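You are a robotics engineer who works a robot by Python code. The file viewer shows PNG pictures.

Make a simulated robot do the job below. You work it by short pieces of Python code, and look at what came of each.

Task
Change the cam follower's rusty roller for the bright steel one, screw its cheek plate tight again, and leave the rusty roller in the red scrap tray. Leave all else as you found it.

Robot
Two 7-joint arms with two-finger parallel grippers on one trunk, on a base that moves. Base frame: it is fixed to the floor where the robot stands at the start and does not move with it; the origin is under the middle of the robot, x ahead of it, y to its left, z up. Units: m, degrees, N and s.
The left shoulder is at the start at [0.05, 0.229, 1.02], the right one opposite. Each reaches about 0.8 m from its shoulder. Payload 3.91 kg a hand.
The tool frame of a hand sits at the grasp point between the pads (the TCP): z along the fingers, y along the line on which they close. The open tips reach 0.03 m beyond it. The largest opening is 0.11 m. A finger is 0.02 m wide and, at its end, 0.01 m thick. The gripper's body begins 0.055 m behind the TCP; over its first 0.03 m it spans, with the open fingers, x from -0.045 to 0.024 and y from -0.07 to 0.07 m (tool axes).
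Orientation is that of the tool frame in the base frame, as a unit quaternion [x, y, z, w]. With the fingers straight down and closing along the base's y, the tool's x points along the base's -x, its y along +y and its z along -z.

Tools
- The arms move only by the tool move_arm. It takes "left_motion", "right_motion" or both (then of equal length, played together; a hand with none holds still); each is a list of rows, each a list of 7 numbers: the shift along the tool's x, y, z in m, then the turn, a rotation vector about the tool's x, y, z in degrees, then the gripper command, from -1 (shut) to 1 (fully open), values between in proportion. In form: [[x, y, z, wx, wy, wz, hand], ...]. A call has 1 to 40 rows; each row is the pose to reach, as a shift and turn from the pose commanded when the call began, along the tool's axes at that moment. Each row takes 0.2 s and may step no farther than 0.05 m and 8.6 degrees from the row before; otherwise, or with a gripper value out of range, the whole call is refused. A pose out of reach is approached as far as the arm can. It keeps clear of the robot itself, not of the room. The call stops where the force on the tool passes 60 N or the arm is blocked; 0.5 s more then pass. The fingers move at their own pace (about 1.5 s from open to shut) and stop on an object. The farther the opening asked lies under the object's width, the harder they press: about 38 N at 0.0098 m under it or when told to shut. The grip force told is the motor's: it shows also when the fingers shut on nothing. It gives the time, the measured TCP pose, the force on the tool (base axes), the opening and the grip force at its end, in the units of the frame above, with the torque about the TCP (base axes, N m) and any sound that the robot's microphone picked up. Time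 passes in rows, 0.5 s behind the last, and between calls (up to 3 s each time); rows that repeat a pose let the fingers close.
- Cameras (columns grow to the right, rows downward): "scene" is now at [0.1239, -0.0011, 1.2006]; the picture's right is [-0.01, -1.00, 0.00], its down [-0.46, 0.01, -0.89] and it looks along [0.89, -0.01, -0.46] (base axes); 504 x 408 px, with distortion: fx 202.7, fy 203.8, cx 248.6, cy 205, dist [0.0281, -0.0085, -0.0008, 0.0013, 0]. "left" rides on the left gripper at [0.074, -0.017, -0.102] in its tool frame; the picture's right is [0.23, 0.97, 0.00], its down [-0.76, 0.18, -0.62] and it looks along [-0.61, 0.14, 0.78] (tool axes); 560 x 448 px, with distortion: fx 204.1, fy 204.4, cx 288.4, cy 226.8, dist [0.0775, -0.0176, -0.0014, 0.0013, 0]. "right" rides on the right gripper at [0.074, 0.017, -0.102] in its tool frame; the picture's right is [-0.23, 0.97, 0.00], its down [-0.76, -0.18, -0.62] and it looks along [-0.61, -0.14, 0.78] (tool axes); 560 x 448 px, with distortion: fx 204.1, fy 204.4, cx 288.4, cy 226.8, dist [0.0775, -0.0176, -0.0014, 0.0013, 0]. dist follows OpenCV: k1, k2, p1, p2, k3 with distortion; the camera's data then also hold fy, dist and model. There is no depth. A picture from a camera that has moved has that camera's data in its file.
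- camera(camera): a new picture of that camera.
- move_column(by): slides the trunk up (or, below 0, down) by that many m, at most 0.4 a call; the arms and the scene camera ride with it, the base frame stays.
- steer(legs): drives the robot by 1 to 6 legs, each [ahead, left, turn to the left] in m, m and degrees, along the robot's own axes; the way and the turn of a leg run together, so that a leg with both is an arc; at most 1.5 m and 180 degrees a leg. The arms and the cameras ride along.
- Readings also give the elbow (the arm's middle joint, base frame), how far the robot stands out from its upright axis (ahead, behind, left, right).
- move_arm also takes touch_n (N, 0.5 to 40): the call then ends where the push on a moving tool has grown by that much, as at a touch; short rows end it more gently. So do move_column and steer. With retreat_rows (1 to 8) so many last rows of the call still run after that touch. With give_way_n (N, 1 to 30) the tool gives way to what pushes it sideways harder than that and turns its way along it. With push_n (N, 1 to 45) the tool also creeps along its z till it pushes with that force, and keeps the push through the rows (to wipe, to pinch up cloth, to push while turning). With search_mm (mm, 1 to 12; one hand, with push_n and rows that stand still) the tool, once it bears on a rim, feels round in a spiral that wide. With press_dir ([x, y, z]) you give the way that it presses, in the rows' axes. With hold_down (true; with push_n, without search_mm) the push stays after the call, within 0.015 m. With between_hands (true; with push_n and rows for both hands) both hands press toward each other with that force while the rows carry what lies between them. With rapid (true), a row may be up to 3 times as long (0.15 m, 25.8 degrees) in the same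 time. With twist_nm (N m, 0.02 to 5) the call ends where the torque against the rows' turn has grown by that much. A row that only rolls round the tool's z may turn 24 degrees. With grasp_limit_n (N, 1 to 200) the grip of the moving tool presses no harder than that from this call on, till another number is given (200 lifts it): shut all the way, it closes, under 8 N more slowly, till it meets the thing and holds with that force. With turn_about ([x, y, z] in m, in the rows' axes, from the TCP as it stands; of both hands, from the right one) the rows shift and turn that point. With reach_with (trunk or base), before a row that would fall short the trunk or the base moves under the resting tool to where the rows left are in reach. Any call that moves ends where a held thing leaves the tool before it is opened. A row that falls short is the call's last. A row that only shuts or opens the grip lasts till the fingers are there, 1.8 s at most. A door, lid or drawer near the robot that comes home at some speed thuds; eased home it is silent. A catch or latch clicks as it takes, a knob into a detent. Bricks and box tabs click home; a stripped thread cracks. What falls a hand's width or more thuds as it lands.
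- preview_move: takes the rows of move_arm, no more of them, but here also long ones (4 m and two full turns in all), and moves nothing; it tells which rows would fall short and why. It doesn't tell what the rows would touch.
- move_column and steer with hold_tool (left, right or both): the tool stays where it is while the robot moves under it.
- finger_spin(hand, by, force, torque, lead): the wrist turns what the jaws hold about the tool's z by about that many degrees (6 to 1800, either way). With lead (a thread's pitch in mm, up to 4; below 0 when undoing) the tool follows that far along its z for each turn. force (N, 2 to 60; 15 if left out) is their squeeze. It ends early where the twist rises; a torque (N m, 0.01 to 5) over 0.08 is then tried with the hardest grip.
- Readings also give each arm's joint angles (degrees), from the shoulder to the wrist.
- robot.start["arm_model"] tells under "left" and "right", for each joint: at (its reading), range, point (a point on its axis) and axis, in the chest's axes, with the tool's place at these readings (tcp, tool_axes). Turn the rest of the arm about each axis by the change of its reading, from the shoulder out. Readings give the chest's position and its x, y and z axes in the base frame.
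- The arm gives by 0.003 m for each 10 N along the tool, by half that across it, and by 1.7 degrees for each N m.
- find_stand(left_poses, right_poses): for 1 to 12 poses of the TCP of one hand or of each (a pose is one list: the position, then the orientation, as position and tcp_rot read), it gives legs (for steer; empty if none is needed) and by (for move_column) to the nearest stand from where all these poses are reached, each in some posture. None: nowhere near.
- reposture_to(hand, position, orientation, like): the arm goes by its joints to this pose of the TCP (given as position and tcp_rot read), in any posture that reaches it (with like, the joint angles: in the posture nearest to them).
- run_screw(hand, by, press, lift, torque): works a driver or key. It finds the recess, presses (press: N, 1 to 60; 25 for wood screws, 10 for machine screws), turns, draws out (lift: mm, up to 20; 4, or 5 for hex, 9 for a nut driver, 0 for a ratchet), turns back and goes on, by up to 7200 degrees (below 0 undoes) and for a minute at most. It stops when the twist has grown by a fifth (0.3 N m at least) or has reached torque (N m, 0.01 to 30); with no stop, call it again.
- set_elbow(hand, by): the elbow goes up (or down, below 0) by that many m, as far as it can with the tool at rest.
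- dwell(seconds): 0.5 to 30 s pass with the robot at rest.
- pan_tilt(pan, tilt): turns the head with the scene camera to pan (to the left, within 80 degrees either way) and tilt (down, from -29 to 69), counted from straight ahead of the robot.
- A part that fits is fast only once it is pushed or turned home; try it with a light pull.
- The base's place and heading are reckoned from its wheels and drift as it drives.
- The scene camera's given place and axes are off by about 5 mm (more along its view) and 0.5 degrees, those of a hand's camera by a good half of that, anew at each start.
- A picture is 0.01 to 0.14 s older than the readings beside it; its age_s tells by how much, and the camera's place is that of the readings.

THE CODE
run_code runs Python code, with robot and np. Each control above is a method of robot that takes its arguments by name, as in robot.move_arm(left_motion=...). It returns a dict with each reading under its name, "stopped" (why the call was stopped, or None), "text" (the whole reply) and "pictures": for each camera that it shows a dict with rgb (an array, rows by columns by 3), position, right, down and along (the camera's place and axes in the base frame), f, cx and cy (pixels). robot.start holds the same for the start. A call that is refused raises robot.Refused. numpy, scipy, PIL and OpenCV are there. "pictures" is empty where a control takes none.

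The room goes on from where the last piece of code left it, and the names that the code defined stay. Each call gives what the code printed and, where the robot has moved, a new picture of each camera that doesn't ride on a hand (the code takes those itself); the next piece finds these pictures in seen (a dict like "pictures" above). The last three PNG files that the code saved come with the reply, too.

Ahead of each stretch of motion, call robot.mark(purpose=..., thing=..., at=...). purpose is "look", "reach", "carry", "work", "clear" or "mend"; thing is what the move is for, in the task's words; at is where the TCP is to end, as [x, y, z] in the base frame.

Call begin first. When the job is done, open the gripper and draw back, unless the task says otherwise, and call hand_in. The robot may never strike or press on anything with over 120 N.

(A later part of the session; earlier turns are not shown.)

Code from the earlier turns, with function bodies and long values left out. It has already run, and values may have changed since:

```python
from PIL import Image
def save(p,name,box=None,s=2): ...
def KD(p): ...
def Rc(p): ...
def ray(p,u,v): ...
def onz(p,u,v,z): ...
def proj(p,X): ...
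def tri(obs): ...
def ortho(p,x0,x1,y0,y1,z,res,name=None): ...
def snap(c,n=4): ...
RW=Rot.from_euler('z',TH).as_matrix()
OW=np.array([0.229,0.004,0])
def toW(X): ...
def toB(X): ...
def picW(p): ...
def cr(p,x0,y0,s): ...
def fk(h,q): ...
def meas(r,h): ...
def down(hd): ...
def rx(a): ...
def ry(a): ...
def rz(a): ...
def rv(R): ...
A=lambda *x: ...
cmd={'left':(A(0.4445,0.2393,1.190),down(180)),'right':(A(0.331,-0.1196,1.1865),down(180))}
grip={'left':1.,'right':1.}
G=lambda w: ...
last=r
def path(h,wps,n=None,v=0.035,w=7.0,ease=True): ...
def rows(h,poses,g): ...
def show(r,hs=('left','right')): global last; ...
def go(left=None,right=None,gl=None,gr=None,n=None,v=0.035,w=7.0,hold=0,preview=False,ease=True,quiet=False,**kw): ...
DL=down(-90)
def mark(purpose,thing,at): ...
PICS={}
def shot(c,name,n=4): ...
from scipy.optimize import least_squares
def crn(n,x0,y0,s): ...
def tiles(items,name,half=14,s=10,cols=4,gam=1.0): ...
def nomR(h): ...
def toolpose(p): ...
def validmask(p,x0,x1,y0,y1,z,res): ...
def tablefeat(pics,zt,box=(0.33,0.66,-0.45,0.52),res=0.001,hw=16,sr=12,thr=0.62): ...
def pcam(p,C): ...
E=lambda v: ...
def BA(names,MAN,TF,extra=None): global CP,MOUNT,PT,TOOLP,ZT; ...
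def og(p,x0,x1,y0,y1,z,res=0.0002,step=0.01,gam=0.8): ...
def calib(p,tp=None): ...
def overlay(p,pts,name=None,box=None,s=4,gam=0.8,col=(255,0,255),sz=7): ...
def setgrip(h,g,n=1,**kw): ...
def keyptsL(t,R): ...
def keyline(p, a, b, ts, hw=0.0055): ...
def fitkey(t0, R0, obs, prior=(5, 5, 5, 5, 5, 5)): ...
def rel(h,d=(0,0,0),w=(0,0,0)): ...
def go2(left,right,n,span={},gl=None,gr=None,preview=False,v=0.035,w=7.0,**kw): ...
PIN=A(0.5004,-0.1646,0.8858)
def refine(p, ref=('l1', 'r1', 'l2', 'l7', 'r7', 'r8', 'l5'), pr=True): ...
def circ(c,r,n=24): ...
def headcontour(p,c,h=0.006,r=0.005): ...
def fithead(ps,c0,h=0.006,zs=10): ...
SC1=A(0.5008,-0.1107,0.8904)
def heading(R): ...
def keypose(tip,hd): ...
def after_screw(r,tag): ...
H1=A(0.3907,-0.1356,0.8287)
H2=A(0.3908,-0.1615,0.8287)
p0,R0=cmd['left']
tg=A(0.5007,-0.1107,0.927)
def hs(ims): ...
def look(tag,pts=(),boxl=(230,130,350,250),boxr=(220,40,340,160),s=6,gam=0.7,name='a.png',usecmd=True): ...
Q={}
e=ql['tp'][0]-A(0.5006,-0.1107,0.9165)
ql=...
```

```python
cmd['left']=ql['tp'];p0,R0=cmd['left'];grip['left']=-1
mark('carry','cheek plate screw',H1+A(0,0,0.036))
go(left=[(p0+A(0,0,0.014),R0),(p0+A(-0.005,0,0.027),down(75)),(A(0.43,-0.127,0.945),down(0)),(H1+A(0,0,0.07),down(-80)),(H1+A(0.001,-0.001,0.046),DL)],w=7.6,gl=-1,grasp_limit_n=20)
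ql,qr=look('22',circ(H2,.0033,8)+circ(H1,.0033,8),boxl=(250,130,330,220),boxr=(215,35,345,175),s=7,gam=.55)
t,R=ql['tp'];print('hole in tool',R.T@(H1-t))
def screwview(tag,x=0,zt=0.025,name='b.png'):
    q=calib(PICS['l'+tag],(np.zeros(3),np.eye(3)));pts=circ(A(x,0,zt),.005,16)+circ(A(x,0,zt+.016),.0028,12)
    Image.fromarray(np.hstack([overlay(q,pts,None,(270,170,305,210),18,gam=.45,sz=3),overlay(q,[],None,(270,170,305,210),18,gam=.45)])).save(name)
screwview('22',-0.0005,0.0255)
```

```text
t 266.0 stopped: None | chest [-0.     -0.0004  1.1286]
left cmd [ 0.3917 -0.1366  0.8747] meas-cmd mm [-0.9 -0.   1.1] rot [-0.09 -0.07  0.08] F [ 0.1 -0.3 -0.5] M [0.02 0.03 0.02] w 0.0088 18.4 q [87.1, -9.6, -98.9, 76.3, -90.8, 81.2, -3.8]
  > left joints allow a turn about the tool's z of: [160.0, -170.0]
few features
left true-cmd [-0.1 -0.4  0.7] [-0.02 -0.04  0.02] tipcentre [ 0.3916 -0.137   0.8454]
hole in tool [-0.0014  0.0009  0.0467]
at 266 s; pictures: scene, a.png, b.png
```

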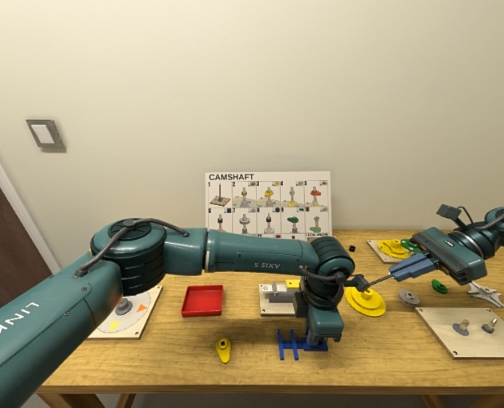

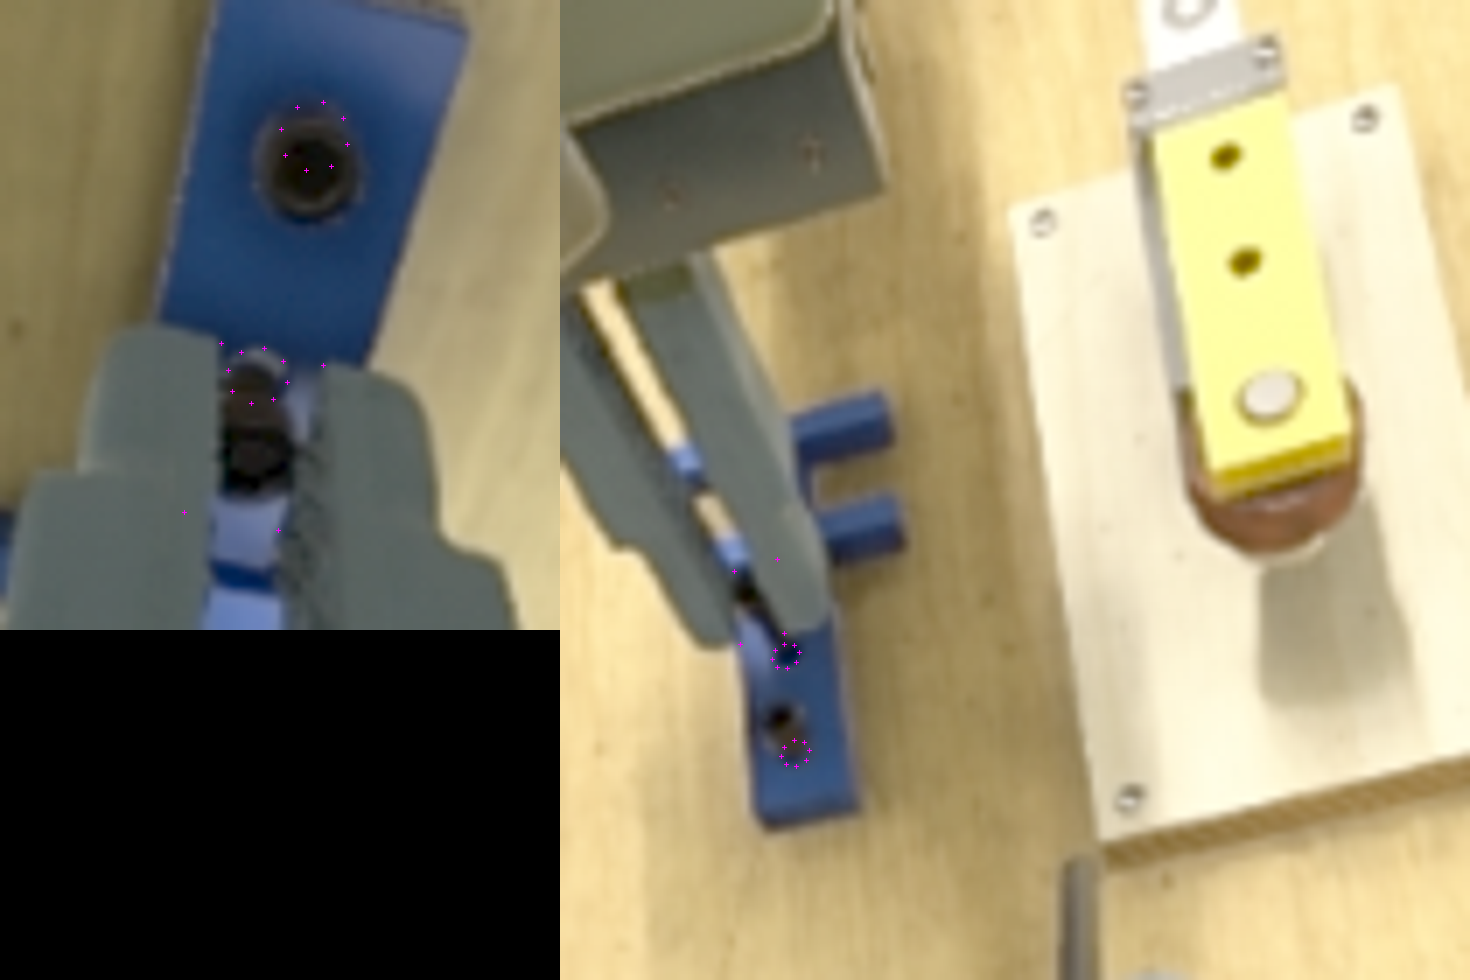

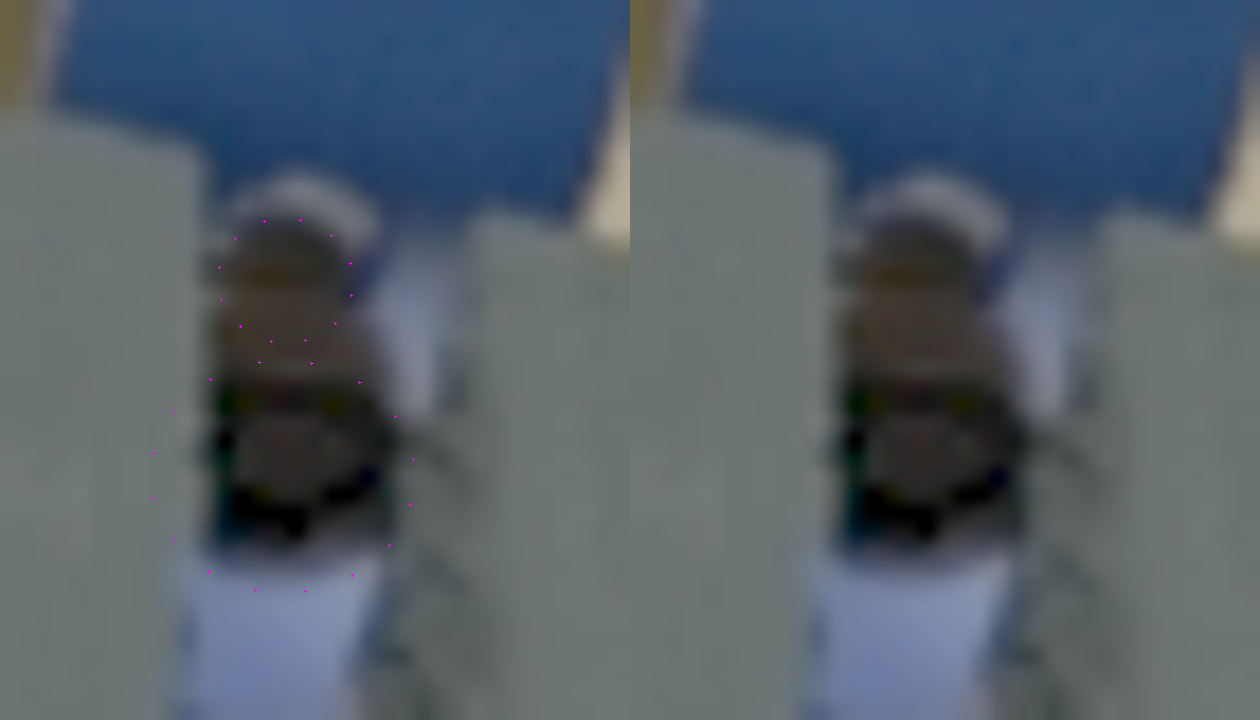

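```python
print('screw in H2',tri([(ql,250+307.5/7-.5,130+170.5/7-.5),(qr,215+(780.5-560)/7-.5,35+721.5/7-.5)]))
print('plate holes',onz(qr,215+(1226.5-560)/7-.5,35+156.5/7-.5,.8846),onz(qr,215+(1245.5-560)/7-.5,35+261.5/7-.5,.8846))
cmd['left']=ql['tp']
r=go(left=[rel('left',(-.0011,.0007,.004)),rel('left',(-.0011,.0007,.0145))],n=7,touch_n=3,gl=-1)
ql,qr=look('23',circ(H2,.0033,8)+circ(H1,.0033,8),boxl=(250,140,330,220),boxr=(215,95,275,175),s=10,gam=.55,usecmd=False)
```

```text
screw in H2 (array([ 0.3917, -0.1618,  0.8394]), [0.0001, 0.0001])
plate holes [ 0.5009 -0.1102  0.8846] [ 0.5007 -0.1342  0.8846]
  (cmd of left is uncertain; planned end [ 0.3909 -0.1359  0.8609] )
t 267.7 stopped: stopped in row 6 (left hand): the force on the tool changed by as much as was asked; the commanded pose now lies on the row's line, as far along as the tool got | chest [-0.     -0.0004  1.1286]
left cmd [ 0.3911 -0.134   0.8655] meas-cmd mm [0. 0. 0.] rot [0. 0. 0.] F [-0.6 -0.1  0.5] M [ 0.   -0.02  0.02] w 0.0088 18.6 q [86.2, -9.4, -99.7, 76.4, -91.5, 80.4, -3.6]
  > left joints allow a turn about the tool's z of: [160.0, -180.0]
  > stopped in row 6 (left hand): the force on the tool changed by as much as was asked; the commanded pose now lies on the row's line, as far along as the tool got
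few features
left true-cmd [-0.1 -0.6  0.8] [ 0.03  0.01 -0.04] tipcentre [ 0.391  -0.1346  0.8363]
at 268 s; pictures: scene, a.png
```

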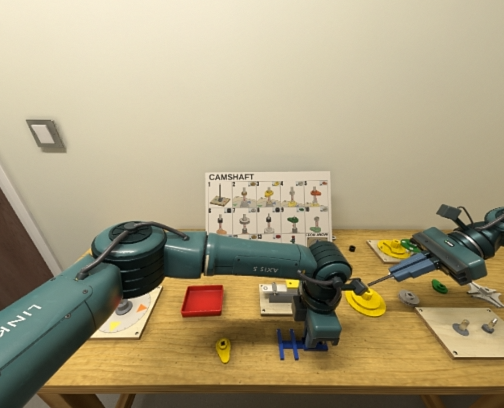

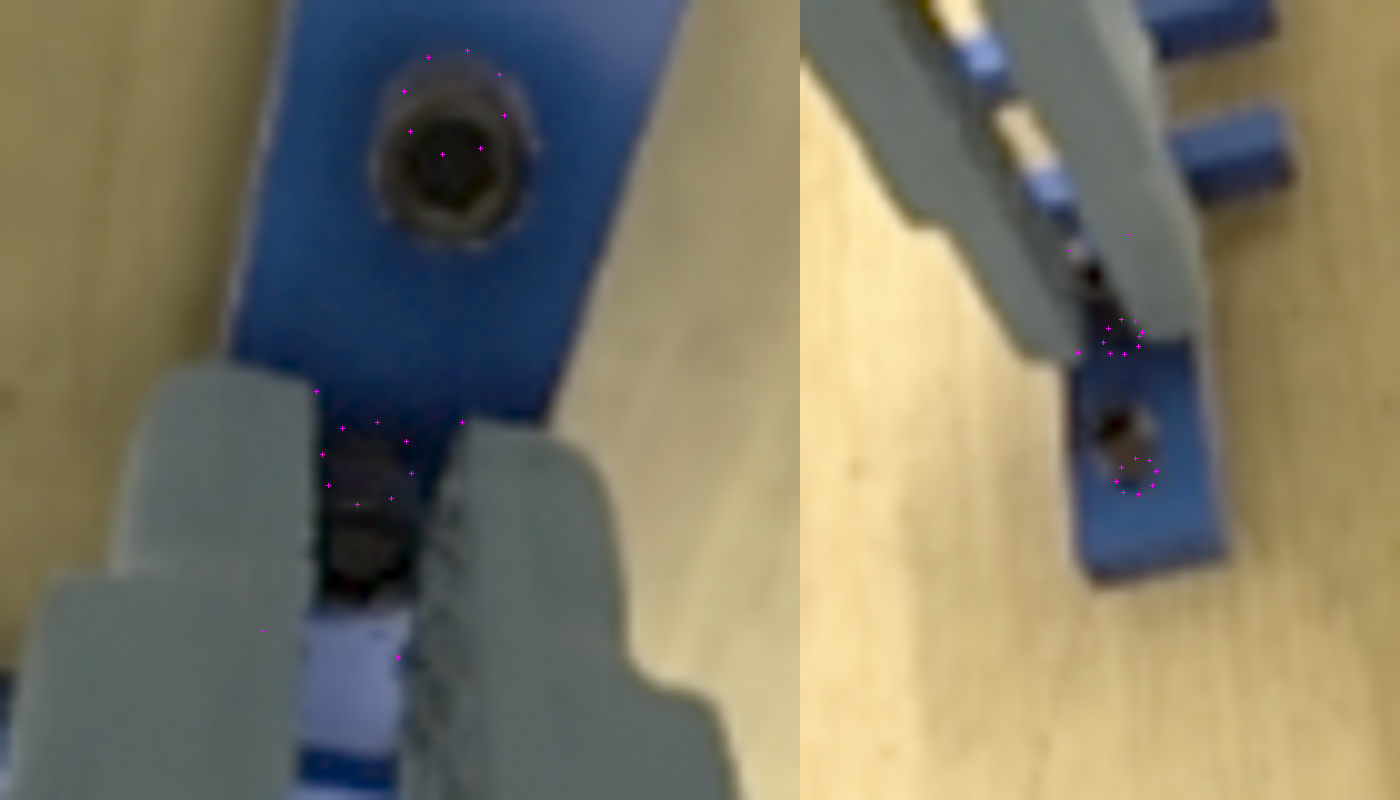

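```python
cmd['left']=ql['tp'];p0,R0=cmd['left']
mark('clear','cheek plate screw',p0+A(0,0,0.03))
setgrip('left',G(0.02))
PG=A(0.5006,-0.1415,0.9103)
mark('reach','cheek plate',PG)
go(left=[(p0+A(0,0,0.025),R0),(p0+A(0.02,0,0.068),DL),(A(0.48,-0.14,0.95),DL),(PG+A(0,0,0.024),DL),(PG+A(0,0,0.011),DL)],n=10,gl=[G(.02)]+[G(0.038)]*9)
ql,qr=look('24',[PIN,H1,H2],boxl=(230,110,350,250),boxr=(225,35,345,175),s=6)
Image.fromarray(np.vstack([og(ql,0.475,0.525,-0.2,-0.08,0.8846,0.00012),og(Q['l19'],0.475,0.525,-0.13,-0.01,0.868,0.00012)])).save('b.png')
```

```text
t 268.3 stopped: None | chest [-0.     -0.0004  1.1286]
left cmd [ 0.391  -0.1346  0.8663] meas-cmd mm [ 0.1  0.6 -0.9] rot [-0.03 -0.01  0.04] F [-0.  -0.5 -1.2] M [-0.03 -0.    0.02] w 0.02 0.2 q [86.2, -9.4, -99.7, 76.4, -91.5, 80.4, -3.6]
  > left joints allow a turn about the tool's z of: [160.0, -180.0]
t 270.7 stopped: None | chest [ 0.0001 -0.0003  1.1286]
left cmd [ 0.5006 -0.1415  0.9213] meas-cmd mm [-0.3  2.2 -1.9] rot [-0.05  0.25 -0.49] F [ 0.2 -0.3  0.5] M [-0.01 -0.03 -0.02] w 0.0382 0.0 q [89.7, -18.8, -94.8, 42.0, -86.7, 86.7, -29.7]
  > left joints allow a turn about the tool's z of: [140.0, -200.0]
refined 21 [ 0.79 -0.13 -0.39 -0.05 -0.12 -0.12] med 0.06 tool [ 0.5012 -0.1409  0.9203]
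left true-cmd [ 0.6  0.6 -1. ] [-0.04 -0.01 -0.39] tipcentre [ 0.5012 -0.1409  0.8903]
at 271 s; pictures: scene, a.png, b.png
```

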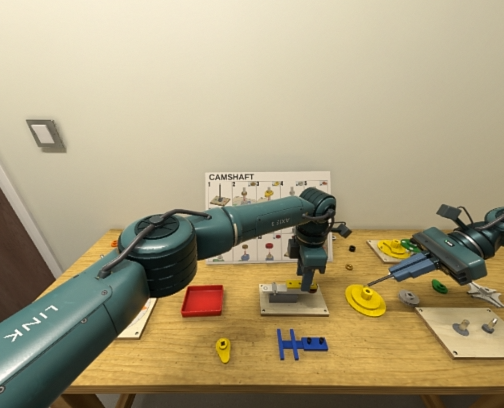

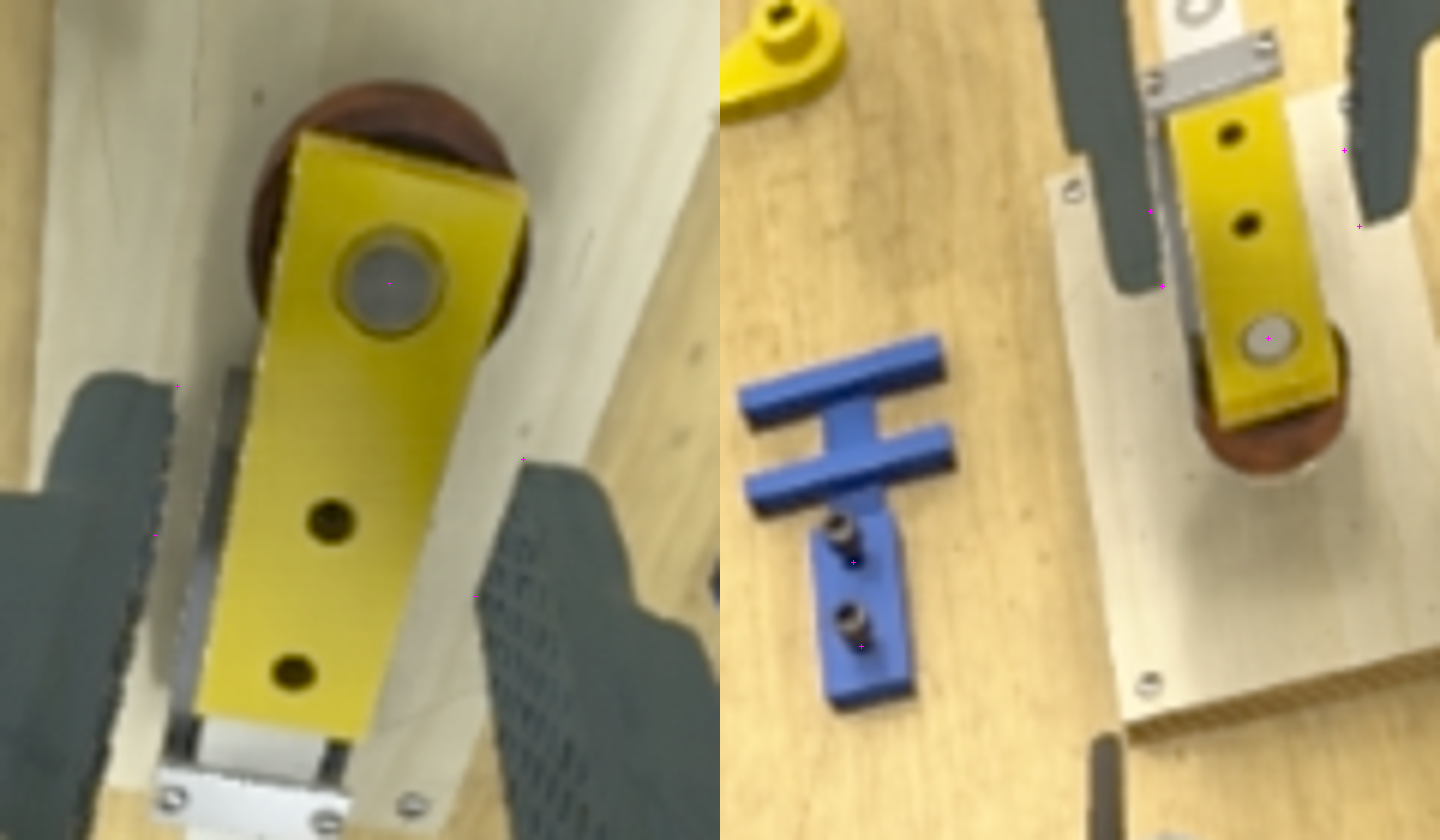

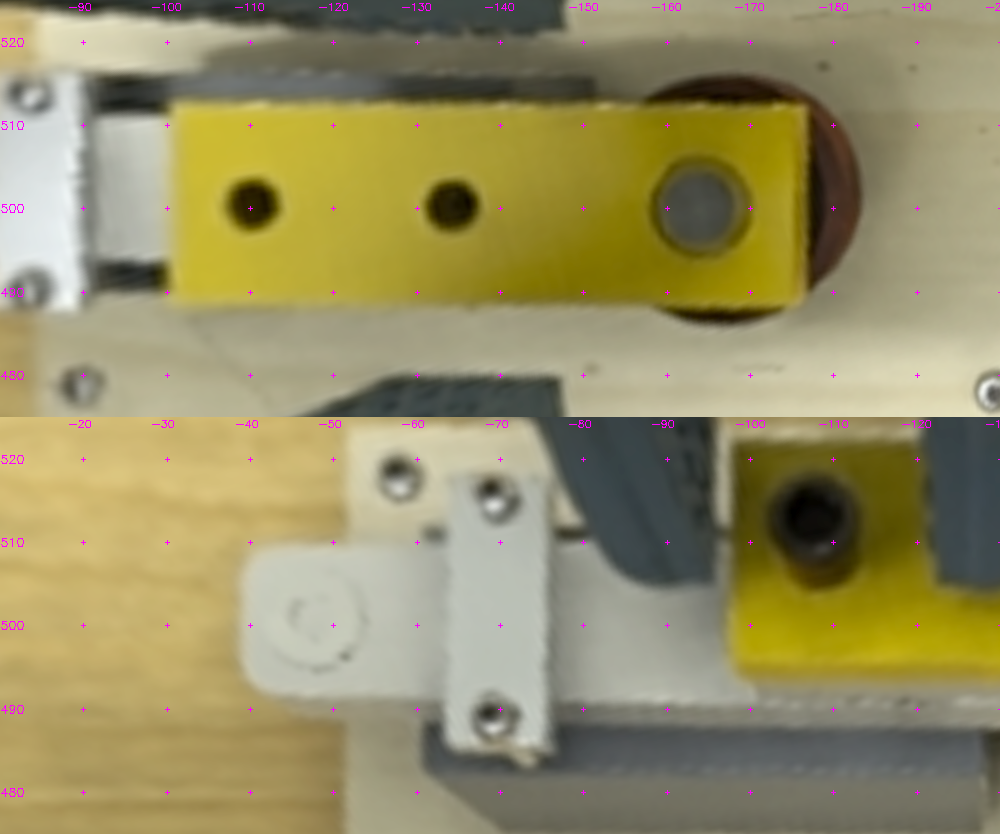

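```python
cmd['left']=ql['tp'];DP=down(-90.3)
go(left=[(A(0.5007,-0.1412,0.9103),DP)],n=2,gl=G(0.031))
setgrip('left',-1,grasp_limit_n=25)
ql,qr=look('25',[PIN],boxl=(230,120,350,250),boxr=(270,35,350,125),s=7,name='b.png')
PLATE_GRASP=ql['tp']
assert 0.02<last['left_gripper_width']<0.026
mark('carry','cheek plate',A(0.39,-0.089,0.86))
cmd['left']=ql['tp'];p0,R0=cmd['left']
r=go(left=[(p0+A(0,0,0.014),R0)],n=4,touch_n=8,gl=-1)
ql,qr=look('26',[PIN],boxl=(230,120,350,250),boxr=(270,25,350,125),s=7)
```

```text
t 271.4 stopped: None | chest [ 0.0001 -0.0004  1.1286]
left cmd [ 0.5007 -0.1412  0.9103] meas-cmd mm [ 0.1 -0.9  0.9] rot [-0.09 -0.07  0.06] F [ 0.  -0.6  0. ] M [ 0.   -0.03  0.04] w 0.0322 0.0 q [88.8, -19.2, -95.3, 41.4, -87.1, 85.9, -29.7]
  > left joints allow a turn about the tool's z of: [140.0, -200.0]
t 272.4 stopped: None | chest [-0.     -0.0004  1.1286]
left cmd [ 0.5007 -0.1412  0.9103] meas-cmd mm [ 0.1 -0.9  0.8] rot [-0.09 -0.07  0.06] F [-0.4 -0.8 -0.2] M [-0.01  0.01  0.02] w 0.0231 22.2 q [88.7, -19.3, -95.3, 41.3, -87.1, 85.9, -29.8]
  > left joints allow a turn about the tool's z of: [140.0, -200.0]
refined 21 [ 0.09 -0.93 -0.13 -0.01 -0.07 -0.06] med 0.05 tool [ 0.5006 -0.1432  0.9112]
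left true-cmd [-0.1 -2.   0.9] [-0.04 -0.09 -0.03] tipcentre [ 0.5006 -0.1432  0.8812]
t 273.7 stopped: None | chest [ 0.0001 -0.0004  1.1286]
left cmd [ 0.5006 -0.1432  0.9252] meas-cmd mm [-1.1  0.3 -1.8] rot [-0.06  0.03  0.09] F [-0.3 -0.2 -0.8] M [-0.01 -0.03 -0.04] w 0.0231 22.5 q [90.1, -19.0, -94.6, 42.2, -86.5, 87.0, -29.3]
  > left joints allow a turn about the tool's z of: [140.0, -200.0]
refined 20 [-0.12 -0.14 -0.42 -0.03 -0.05 -0.06] med 0.06 tool [ 0.4995 -0.1432  0.9239]
left true-cmd [-1.1  0.  -1.3] [-0.03  0.   -0.05] tipcentre [ 0.4995 -0.1432  0.8939]
at 274 s; pictures: scene, b.png, a.png
```

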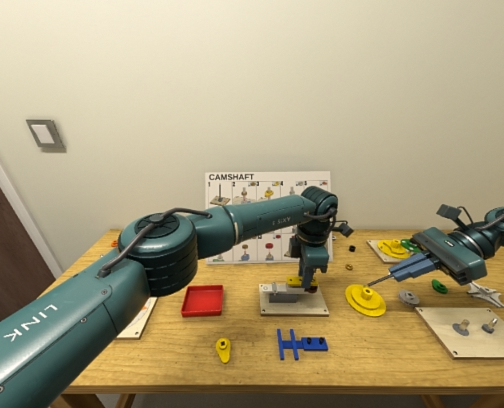

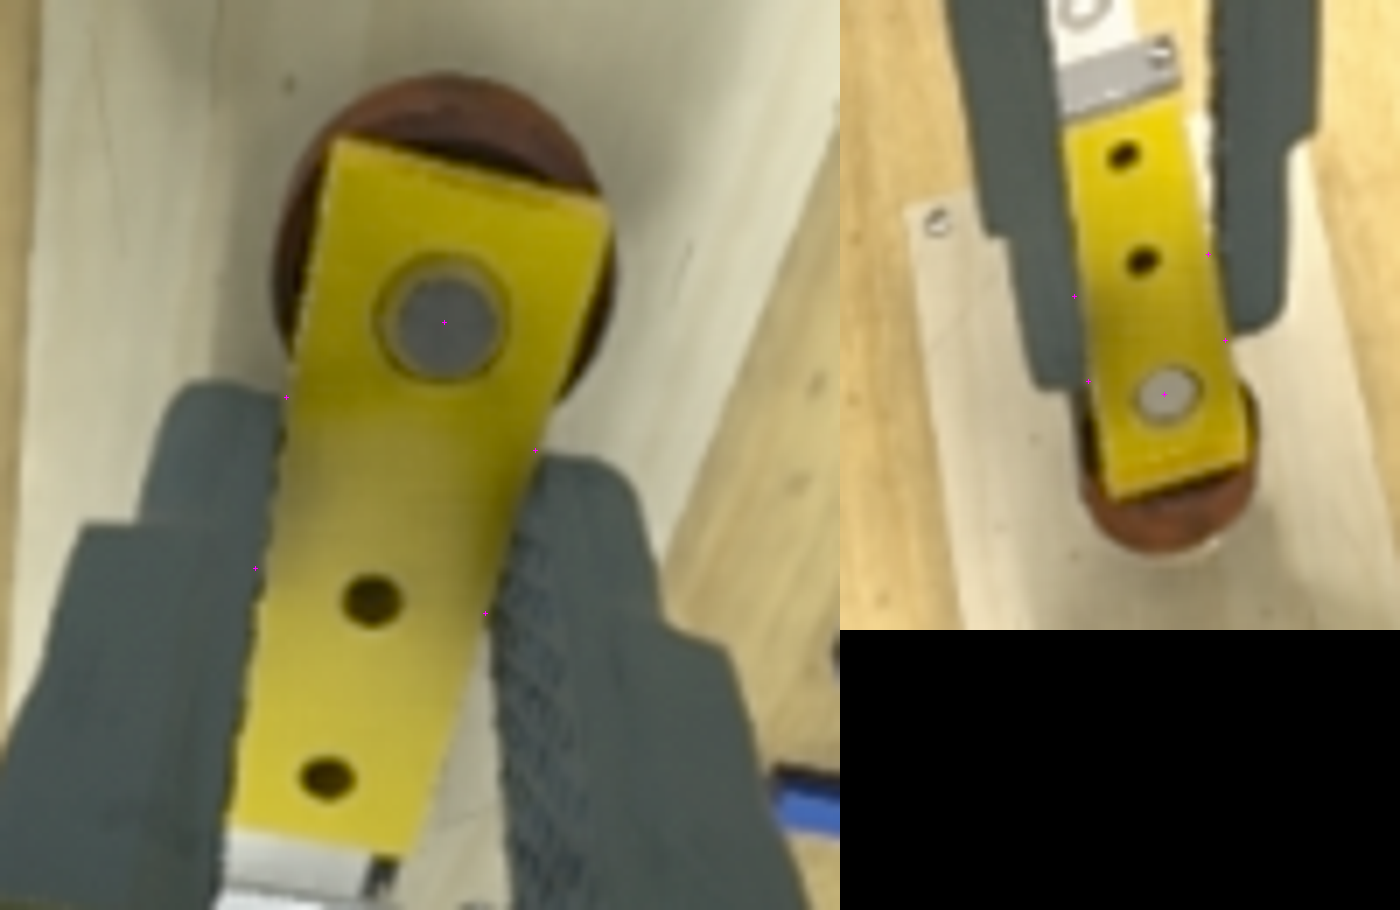

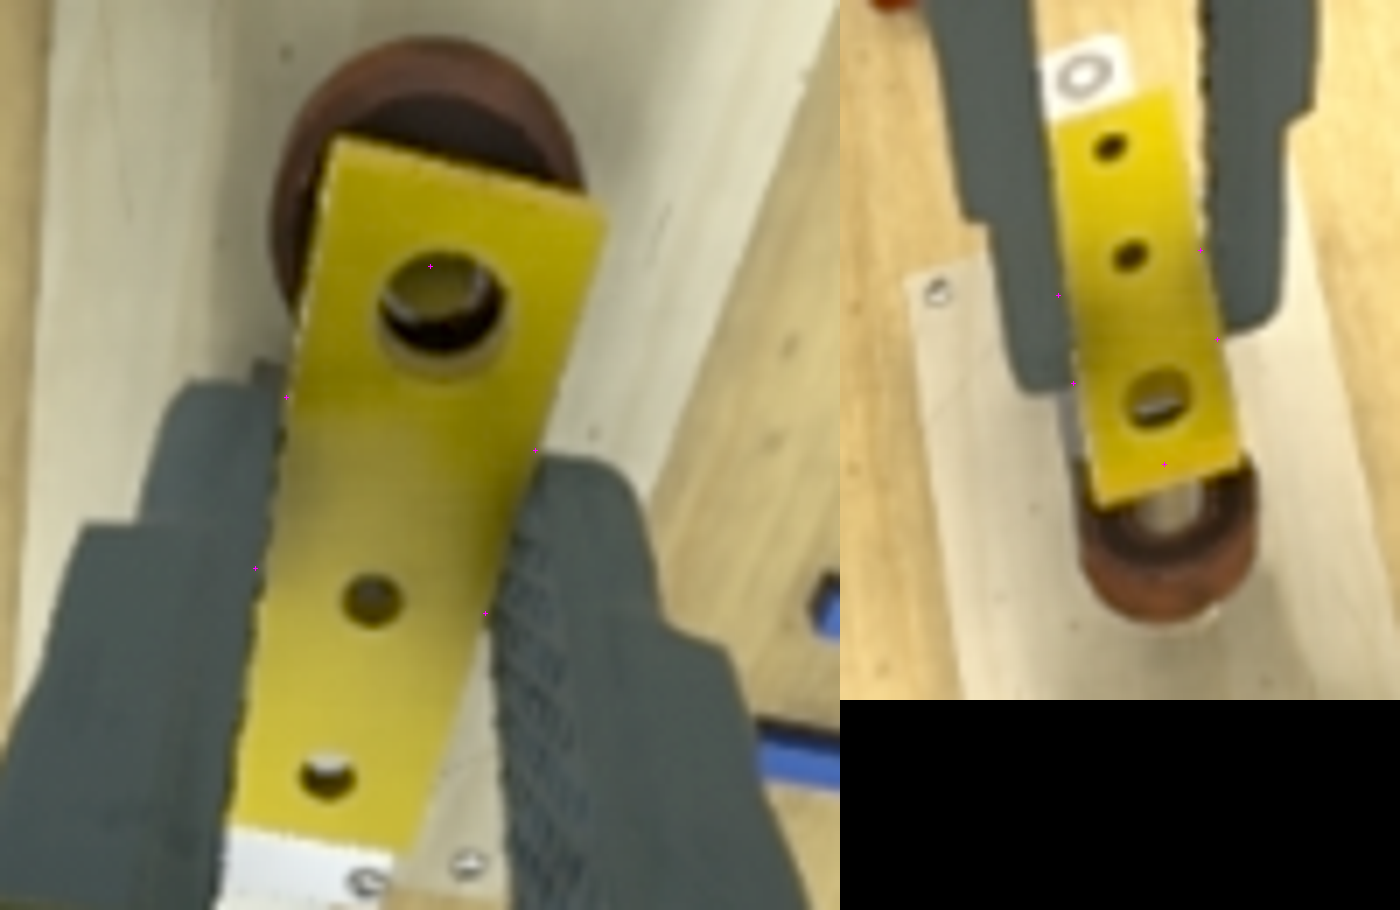

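```python
cmd['left']=ql['tp'];p0,R0=cmd['left']
PP=A(0.3905,-0.088,0.8606)
go(left=[(p0+A(-0.012,0.004,0.012),DP),(A(0.43,-0.10,0.925),DP),(PP+A(0.002,0,0.028),DP),(PP+A(0,0,0.008),DP)],n=8,gl=-1,quiet=True)
r=go(left=[(PP+A(0,0,-0.003),DP)],n=5,touch_n=3,gl=-1)
ql,qr=look('27',[PIN],boxl=(230,90,350,250),boxr=(215,35,345,165),s=6,usecmd=False)
```

```text
(cmd of left is uncertain; planned end [ 0.3905 -0.088   0.8576] )
t 277.5 stopped: stopped in row 5 (left hand): the force on the tool changed by as much as was asked; the commanded pose now lies on the row's line, as far along as the tool got | chest [-0.     -0.0004  1.1286]
left cmd [ 0.3913 -0.0874  0.8618] meas-cmd mm [0. 0. 0.] rot [0. 0. 0.] F [0.1 0.9 0.9] M [-0.   -0.05  0.01] w 0.0231 22.4 q [86.2, -0.6, -100.2, 86.5, -93.2, 79.6, -2.6]
  > left joints allow a turn about the tool's z of: [170.0, -170.0]
  > stopped in row 5 (left hand): the force on the tool changed by as much as was asked; the commanded pose now lies on the row's line, as far along as the tool got
few features
left true-cmd [-0.7  0.2 -0.1] [ 0.05  0.05 -0.03] tipcentre [ 0.3906 -0.0872  0.8317]
at 277 s; pictures: scene, a.png
```

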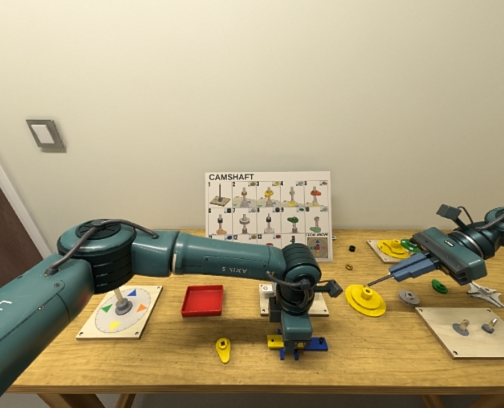

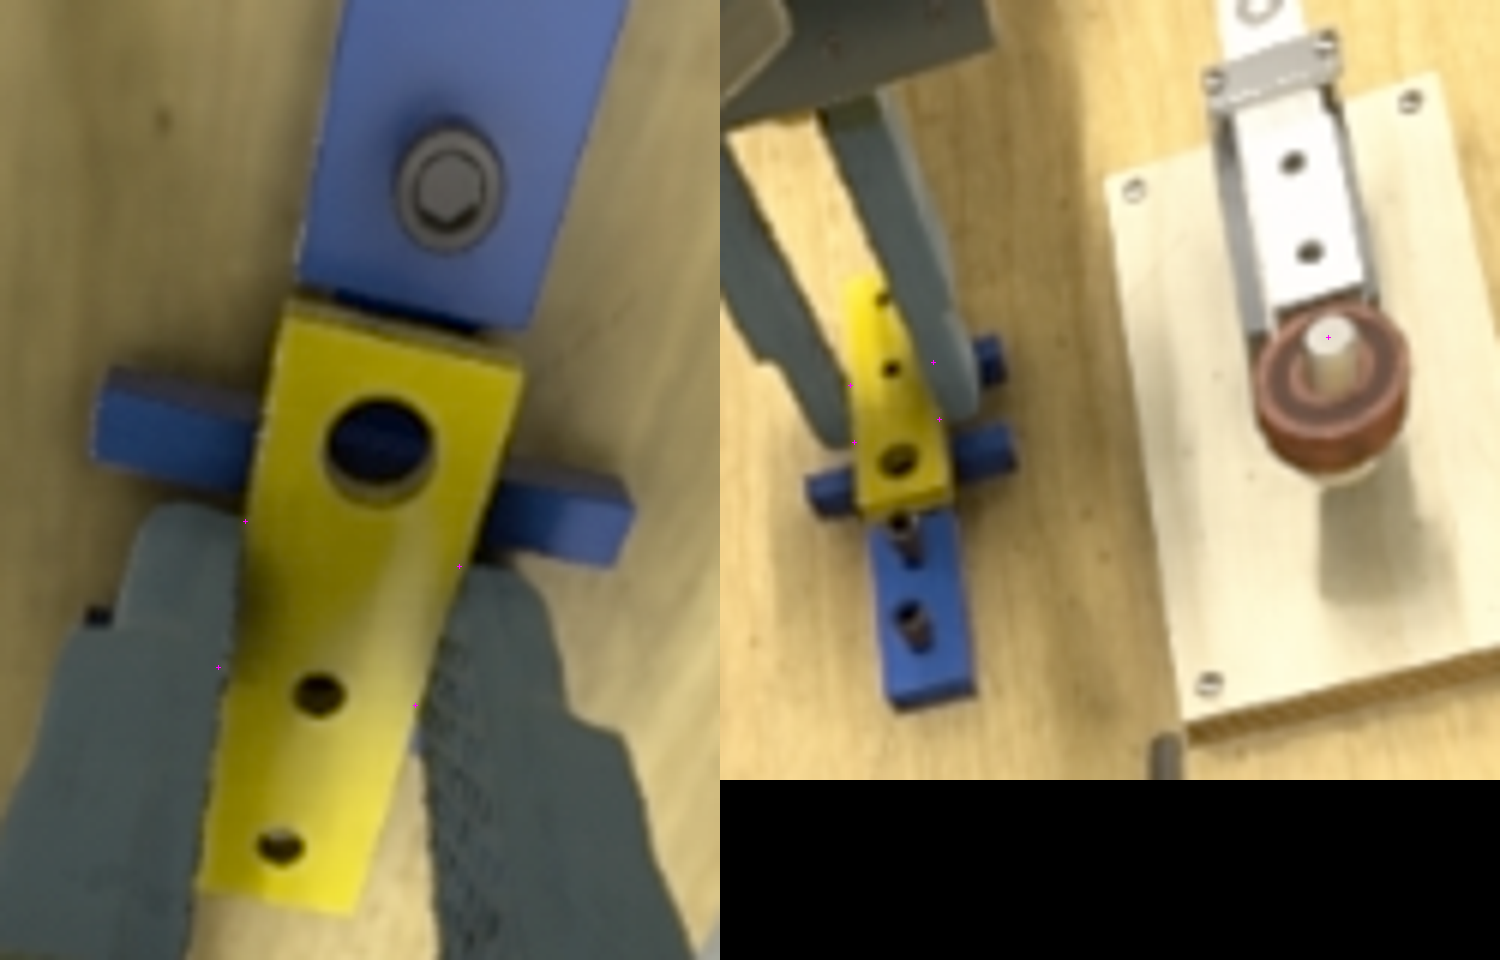

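```python
cmd['left']=ql['tp'];p0,R0=cmd['left'];PLATE_SET=ql['tp']
print('screw in H1',tri([(ql,230+448.5/6-.5,90+190.5/6-.5),(Q['r24'],225+(838.5-720)/6-.5,35+526.5/6-.5)]))
RG=A(0.5004,-0.1643,0.9005)
wp=[(p0+A(0,0,0.025),R0),(p0+A(0.02,-0.012,0.07),DL),(A(0.475,-0.15,0.95),DL),(RG+A(0,0,0.035),DL),(RG+A(0,0,0.018),DL)]
go(left=wp+[(RG,DL)],preview=True)
mark('clear','cheek plate',p0+A(0,0,0.03))
setgrip('left',G(0.036))
mark('reach','rusty roller',RG)
go(left=wp,n=10,gl=[G(.036)]+[G(0.048)]*9)
ql,qr=look('28',[PIN]+circ(A(.5004,-.1644,.8785),.016,12),boxl=(230,130,350,270),boxr=(225,35,345,175),s=6)
Image.fromarray(np.vstack([og(CP['l1'],0.39,0.60,0.03,0.50,0.830,0.0004,0.02),og(CP['s1'],0.39,0.60,0.03,0.50,0.830,0.0004,0.02)])).save('b.png')
```

```text
screw in H1 (array([ 0.3908, -0.1337,  0.8391]), [0.0003, 0.0003])
9 left hand would fall short: row 7, 8, 9 (row 7: joint 2 at its end (1 is at the shoulder); short by 0.007 m and 0.0 degrees; no clear posture reaches the last pose from here; it does with the base 0.1 m ahead and 0.0 to the left; it does with the tool turned by [4.0, -14.0, 0.0] degrees about the base axes; with reach_with the robot looks for a place from which the rows are in reach)
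t 278.0 stopped: None | chest [-0.     -0.0004  1.1286]
left cmd [ 0.3906 -0.0872  0.8617] meas-cmd mm [ 0.8 -0.2  0.1] rot [0.04 0.01 0.44] F [ 0.4 -0.4  0.3] M [ 0.02 -0.02  0.01] w 0.0363 0.1 q [86.2, -0.6, -100.2, 86.5, -93.2, 79.6, -2.2]
  > left joints allow a turn about the tool's z of: [170.0, -170.0]
t 280.2 stopped: None | chest [-0.0006 -0.0007  1.1294]
left cmd [ 0.5004 -0.1643  0.9185] meas-cmd mm [-4.6  3.4 19.1] rot [0.09 0.07 0.17] F [-0.1 -0.2 -0.3] M [-0.01  0.    0.01] w 0.0485 0.1 q [89.9, -23.3, -90.5, 36.4, -89.6, 89.8, -30.1]
  > left hand out of reach, approached as far as the arm can: row 9 (row 9: joint 2 at its end (1 is at the shoulder); short by 0.007 m and 0.0 degrees)
  > left joints allow a turn about the tool's z of: [140.0, -200.0]
refined 18 [-2.23  0.63  5.67 -0.02  0.03 -0.01] med 0.1 tool [ 0.4949 -0.1613  0.9371]
left true-cmd [-5.5  3.  18.6] [0.04 0.1  0.13] tipcentre [ 0.4948 -0.1613  0.9071]
at 280 s; pictures: scene, a.png, b.png
```

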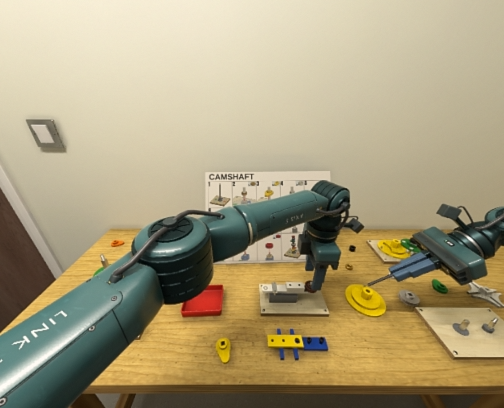

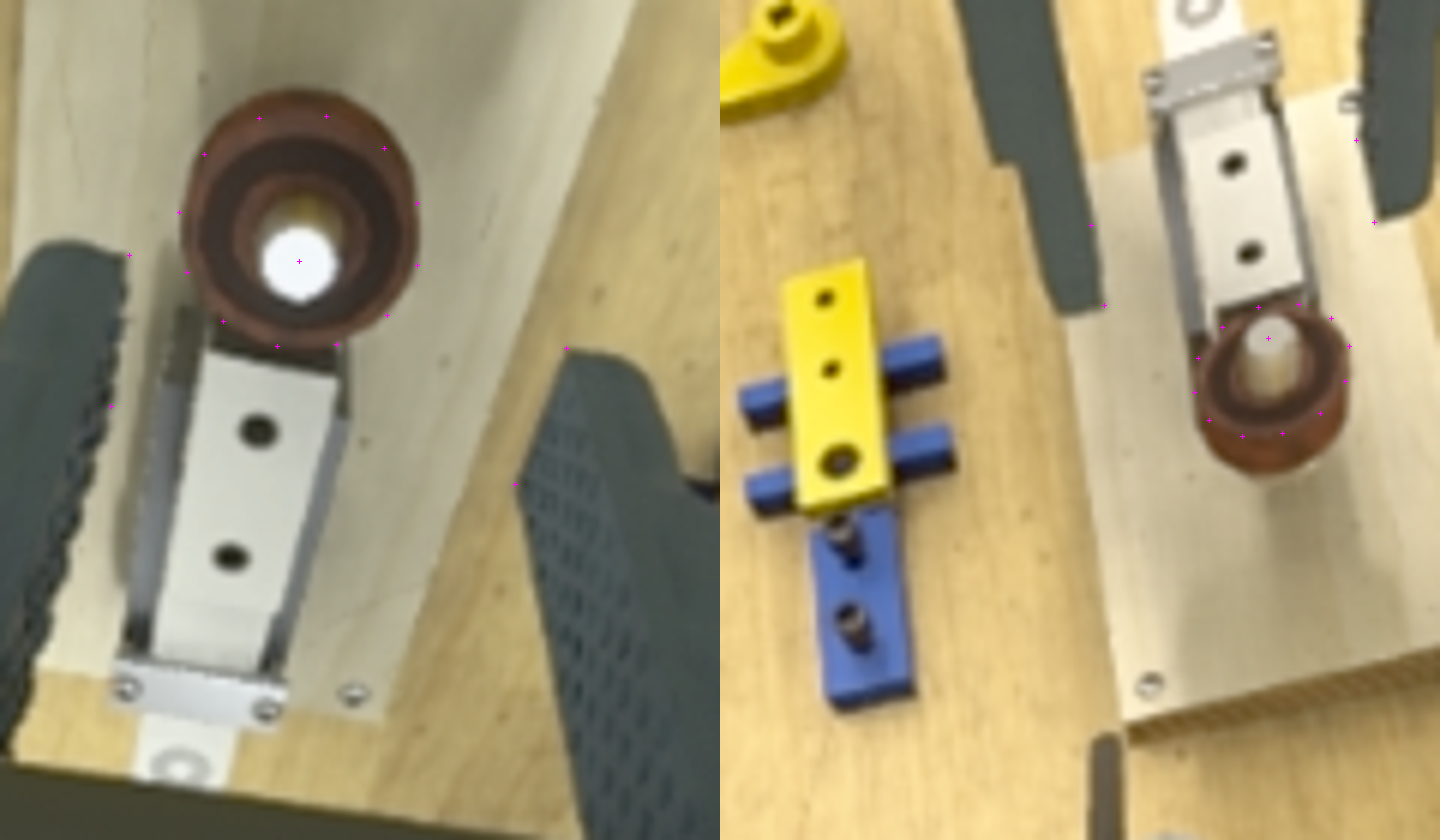

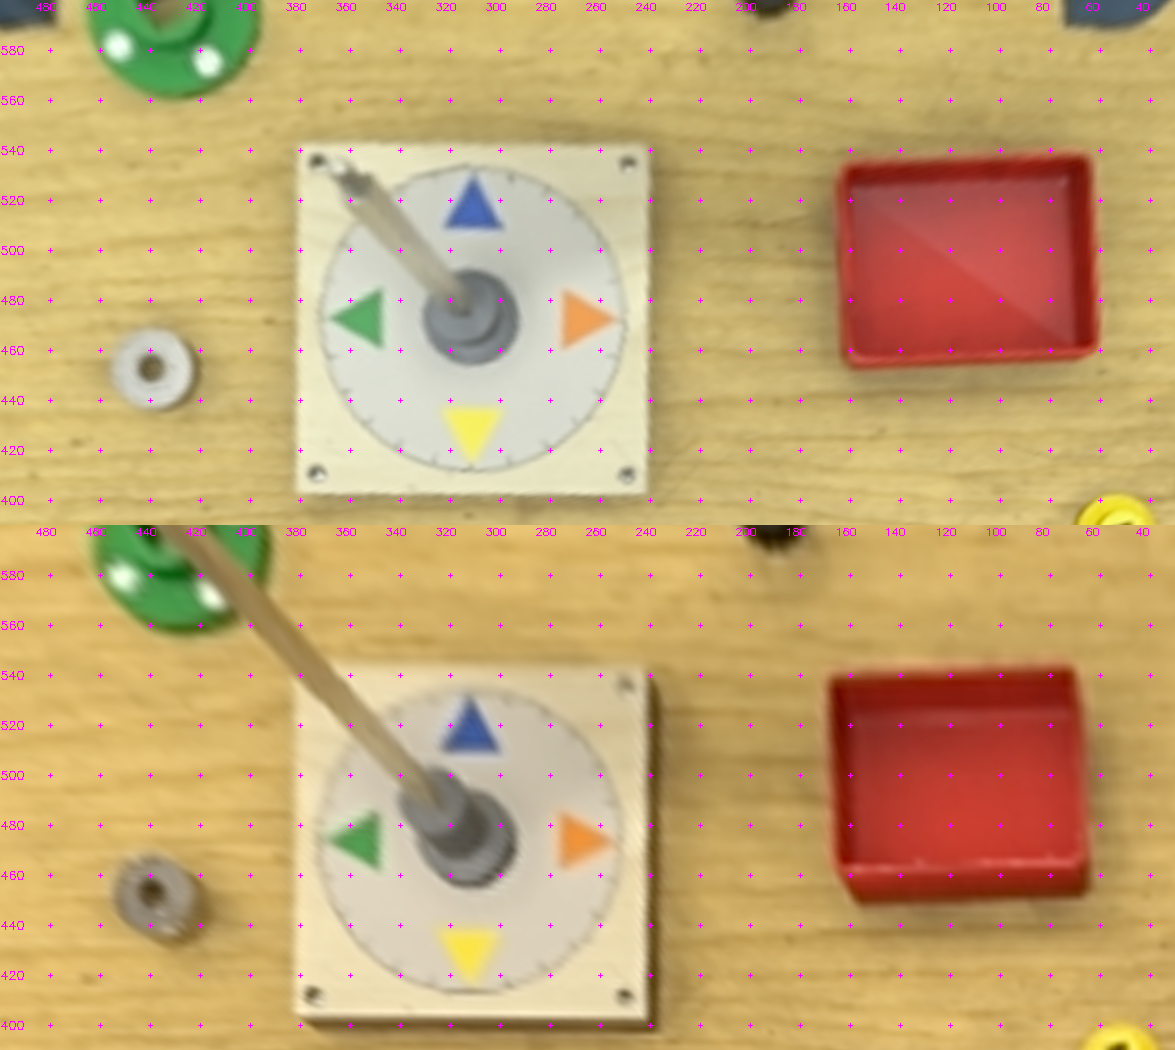

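```python
mark('reach','rusty roller',RG)
r=robot.steer(legs=[[0.0,-0.02,-8]],hold_tool='both')
show(r);print(r['robot x, y, heading'])
l=shot('left','l29');rr=shot('right','r29');l['cmd']=None;rr['cmd']=None
def refine(p,ref=('l1','r1','l2','l7','r7','r8','l5'),pr=True,sig=(.8,.8,.8,.15,.15,.15),sr=6,man=()):
    tp=toolpose(p);q=calib(p,tp)
    F=tablefeat({**{n:CP[n] for n in ref},'new':q},ZT,sr=sr,thr=0.7);X=[];U=[]
    for k,(X0,o) in F.items():
        a=[x for x in o if x[0]=='new'];b=[onz(CP[n],u,v,ZT) for n,u,v in o if n!='new']
        if a and b: X.append(np.median(b,0));U.append(a[0][1:])
    for a,b in man: X.append(a);U.append(b)
    X=np.array(X);U=np.array(U)
    mk=lambda x:(tp[0]+x[:3]*1e-3,E(x[3:])@tp[1])
    if len(X)<3: print('few features');q['tp']=tp;return q
    s=least_squares(lambda x:np.concatenate([x/A(*sig),(proj(calib(p,mk(x)),X)-U).ravel()/0.2]),np.zeros(6),loss='soft_l1')
    q=calib(p,mk(s.x));q['tp']=mk(s.x);q['d']=s.x
    if pr: print('refined',len(X),s.x.round(2),'med',round(np.median(np.abs(s.fun[6:]))*.2,2),'tool',q['tp'][0])
    return q
ql=refine(l,sig=(5,5,.8,.15,.15,1),sr=14);qr=refine(rr,sig=(5,5,.8,.15,.15,1),sr=14)
Image.fromarray(hs([overlay(ql,[PIN],None,(230,130,350,270),5),overlay(qr,[PIN],None,(225,35,345,175),5)])).save('a.png')
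```

```text
t 282.1 stopped: None | chest [ 0.0001 -0.0174  1.1284]
left cmd [ 0.5004 -0.1643  0.9185] meas-cmd mm [-3.7  6.7 17.6] rot [-0.16  0.02  0.59] F [ 1.6 -0.4  0.5] M [-0.02  0.01  0.01] w 0.0485 0.1 q [90.0, -3.9, -90.6, 59.2, -89.7, 89.4, -18.5]
right cmd [ 0.4613 -0.3448  0.9742] meas-cmd mm [0.9 3.3 1.7] rot [-0.2   0.05 -0.03] F [-0.2 -0.1 -0.3] M [-0.05  0.05  0.03] w 0.0046 38.1 q [64.7, 54.1, -57.7, 74.4, -52.8, 88.2, -80.1]
[0.2342, -0.0155, 9.0]
refined 21 [-0.25 -1.57  0.25  0.03 -0.09 -0.19] med 0.06 tool [ 0.4961 -0.1596  0.9369]
refined 38 [-0.3  -0.78 -0.21  0.11  0.02 -0.09] med 0.03 tool [ 0.4618 -0.3425  0.9745]
at 282 s; pictures: scene, a.png
```

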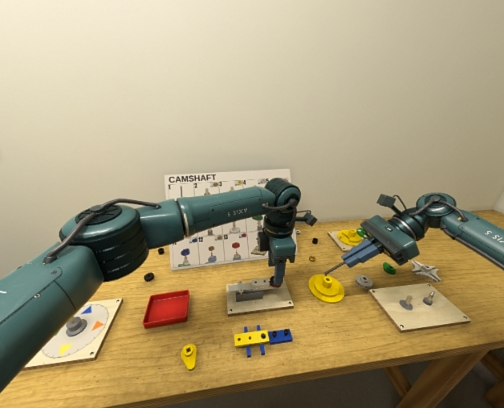

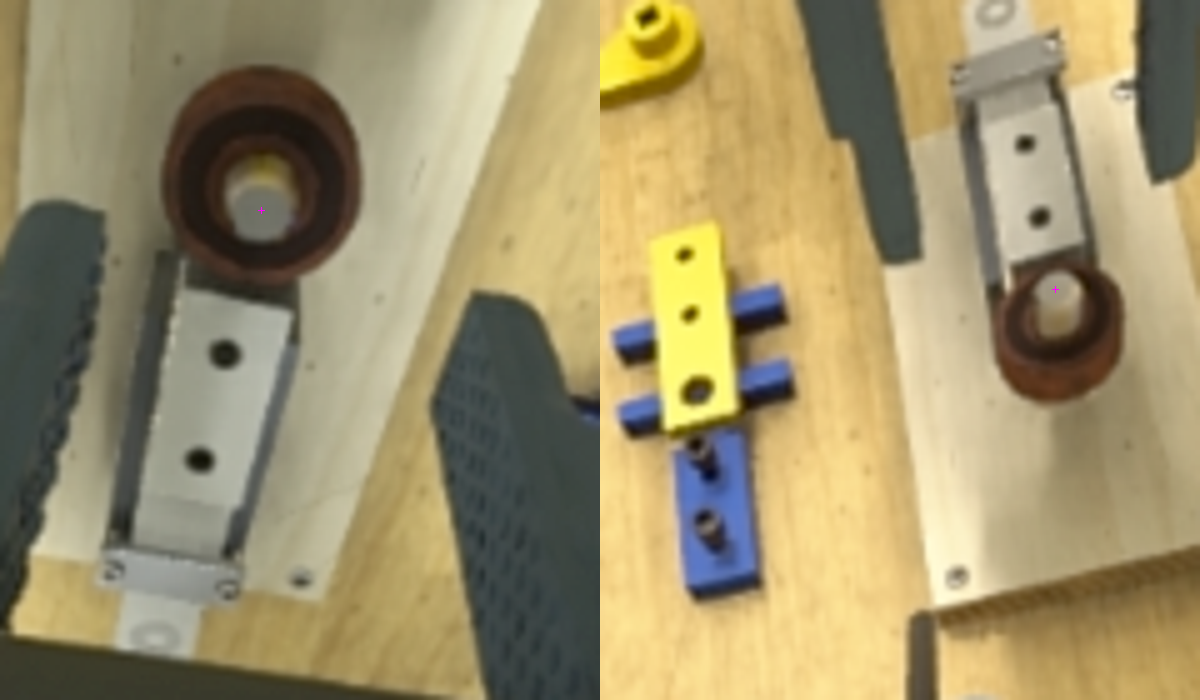

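```python
OW=OW-RW@A(-0.0002,-0.0009,0)
cmd['left']=ql['tp'];cmd['right']=qr['tp']
go(left=[(RG+A(0,0,0.018),DL),(RG,DL)],n=4)
ql,qr=look('30',[PIN]+circ(A(.5004,-.1644,.8785),.016,12),boxl=(230,140,350,260),boxr=(270,35,370,135),s=6)
```

```text
t 283.3 stopped: None | chest [-0.0003 -0.0185  1.1284]
left cmd [ 0.5004 -0.1643  0.9005] meas-cmd mm [ 0.2 -0.8 -0.9] rot [-0.16  0.02  0.17] F [ 0.   0.1 -0.5] M [ 0.02 -0.03  0.  ] w 0.0485 0.1 q [86.6, -6.0, -92.6, 55.2, -91.5, 86.2, -20.8]
  > left joints allow a turn about the tool's z of: [150.0, -190.0]
refined 20 [ 0.18 -0.84  0.33 -0.01 -0.02 -0.14] med 0.05 tool [ 0.5009 -0.1658  0.9006]
left true-cmd [ 0.5 -1.5  0.1] [-0.09 -0.   -0.05] tipcentre [ 0.5009 -0.1659  0.8706]
at 283 s; pictures: scene, a.png
```

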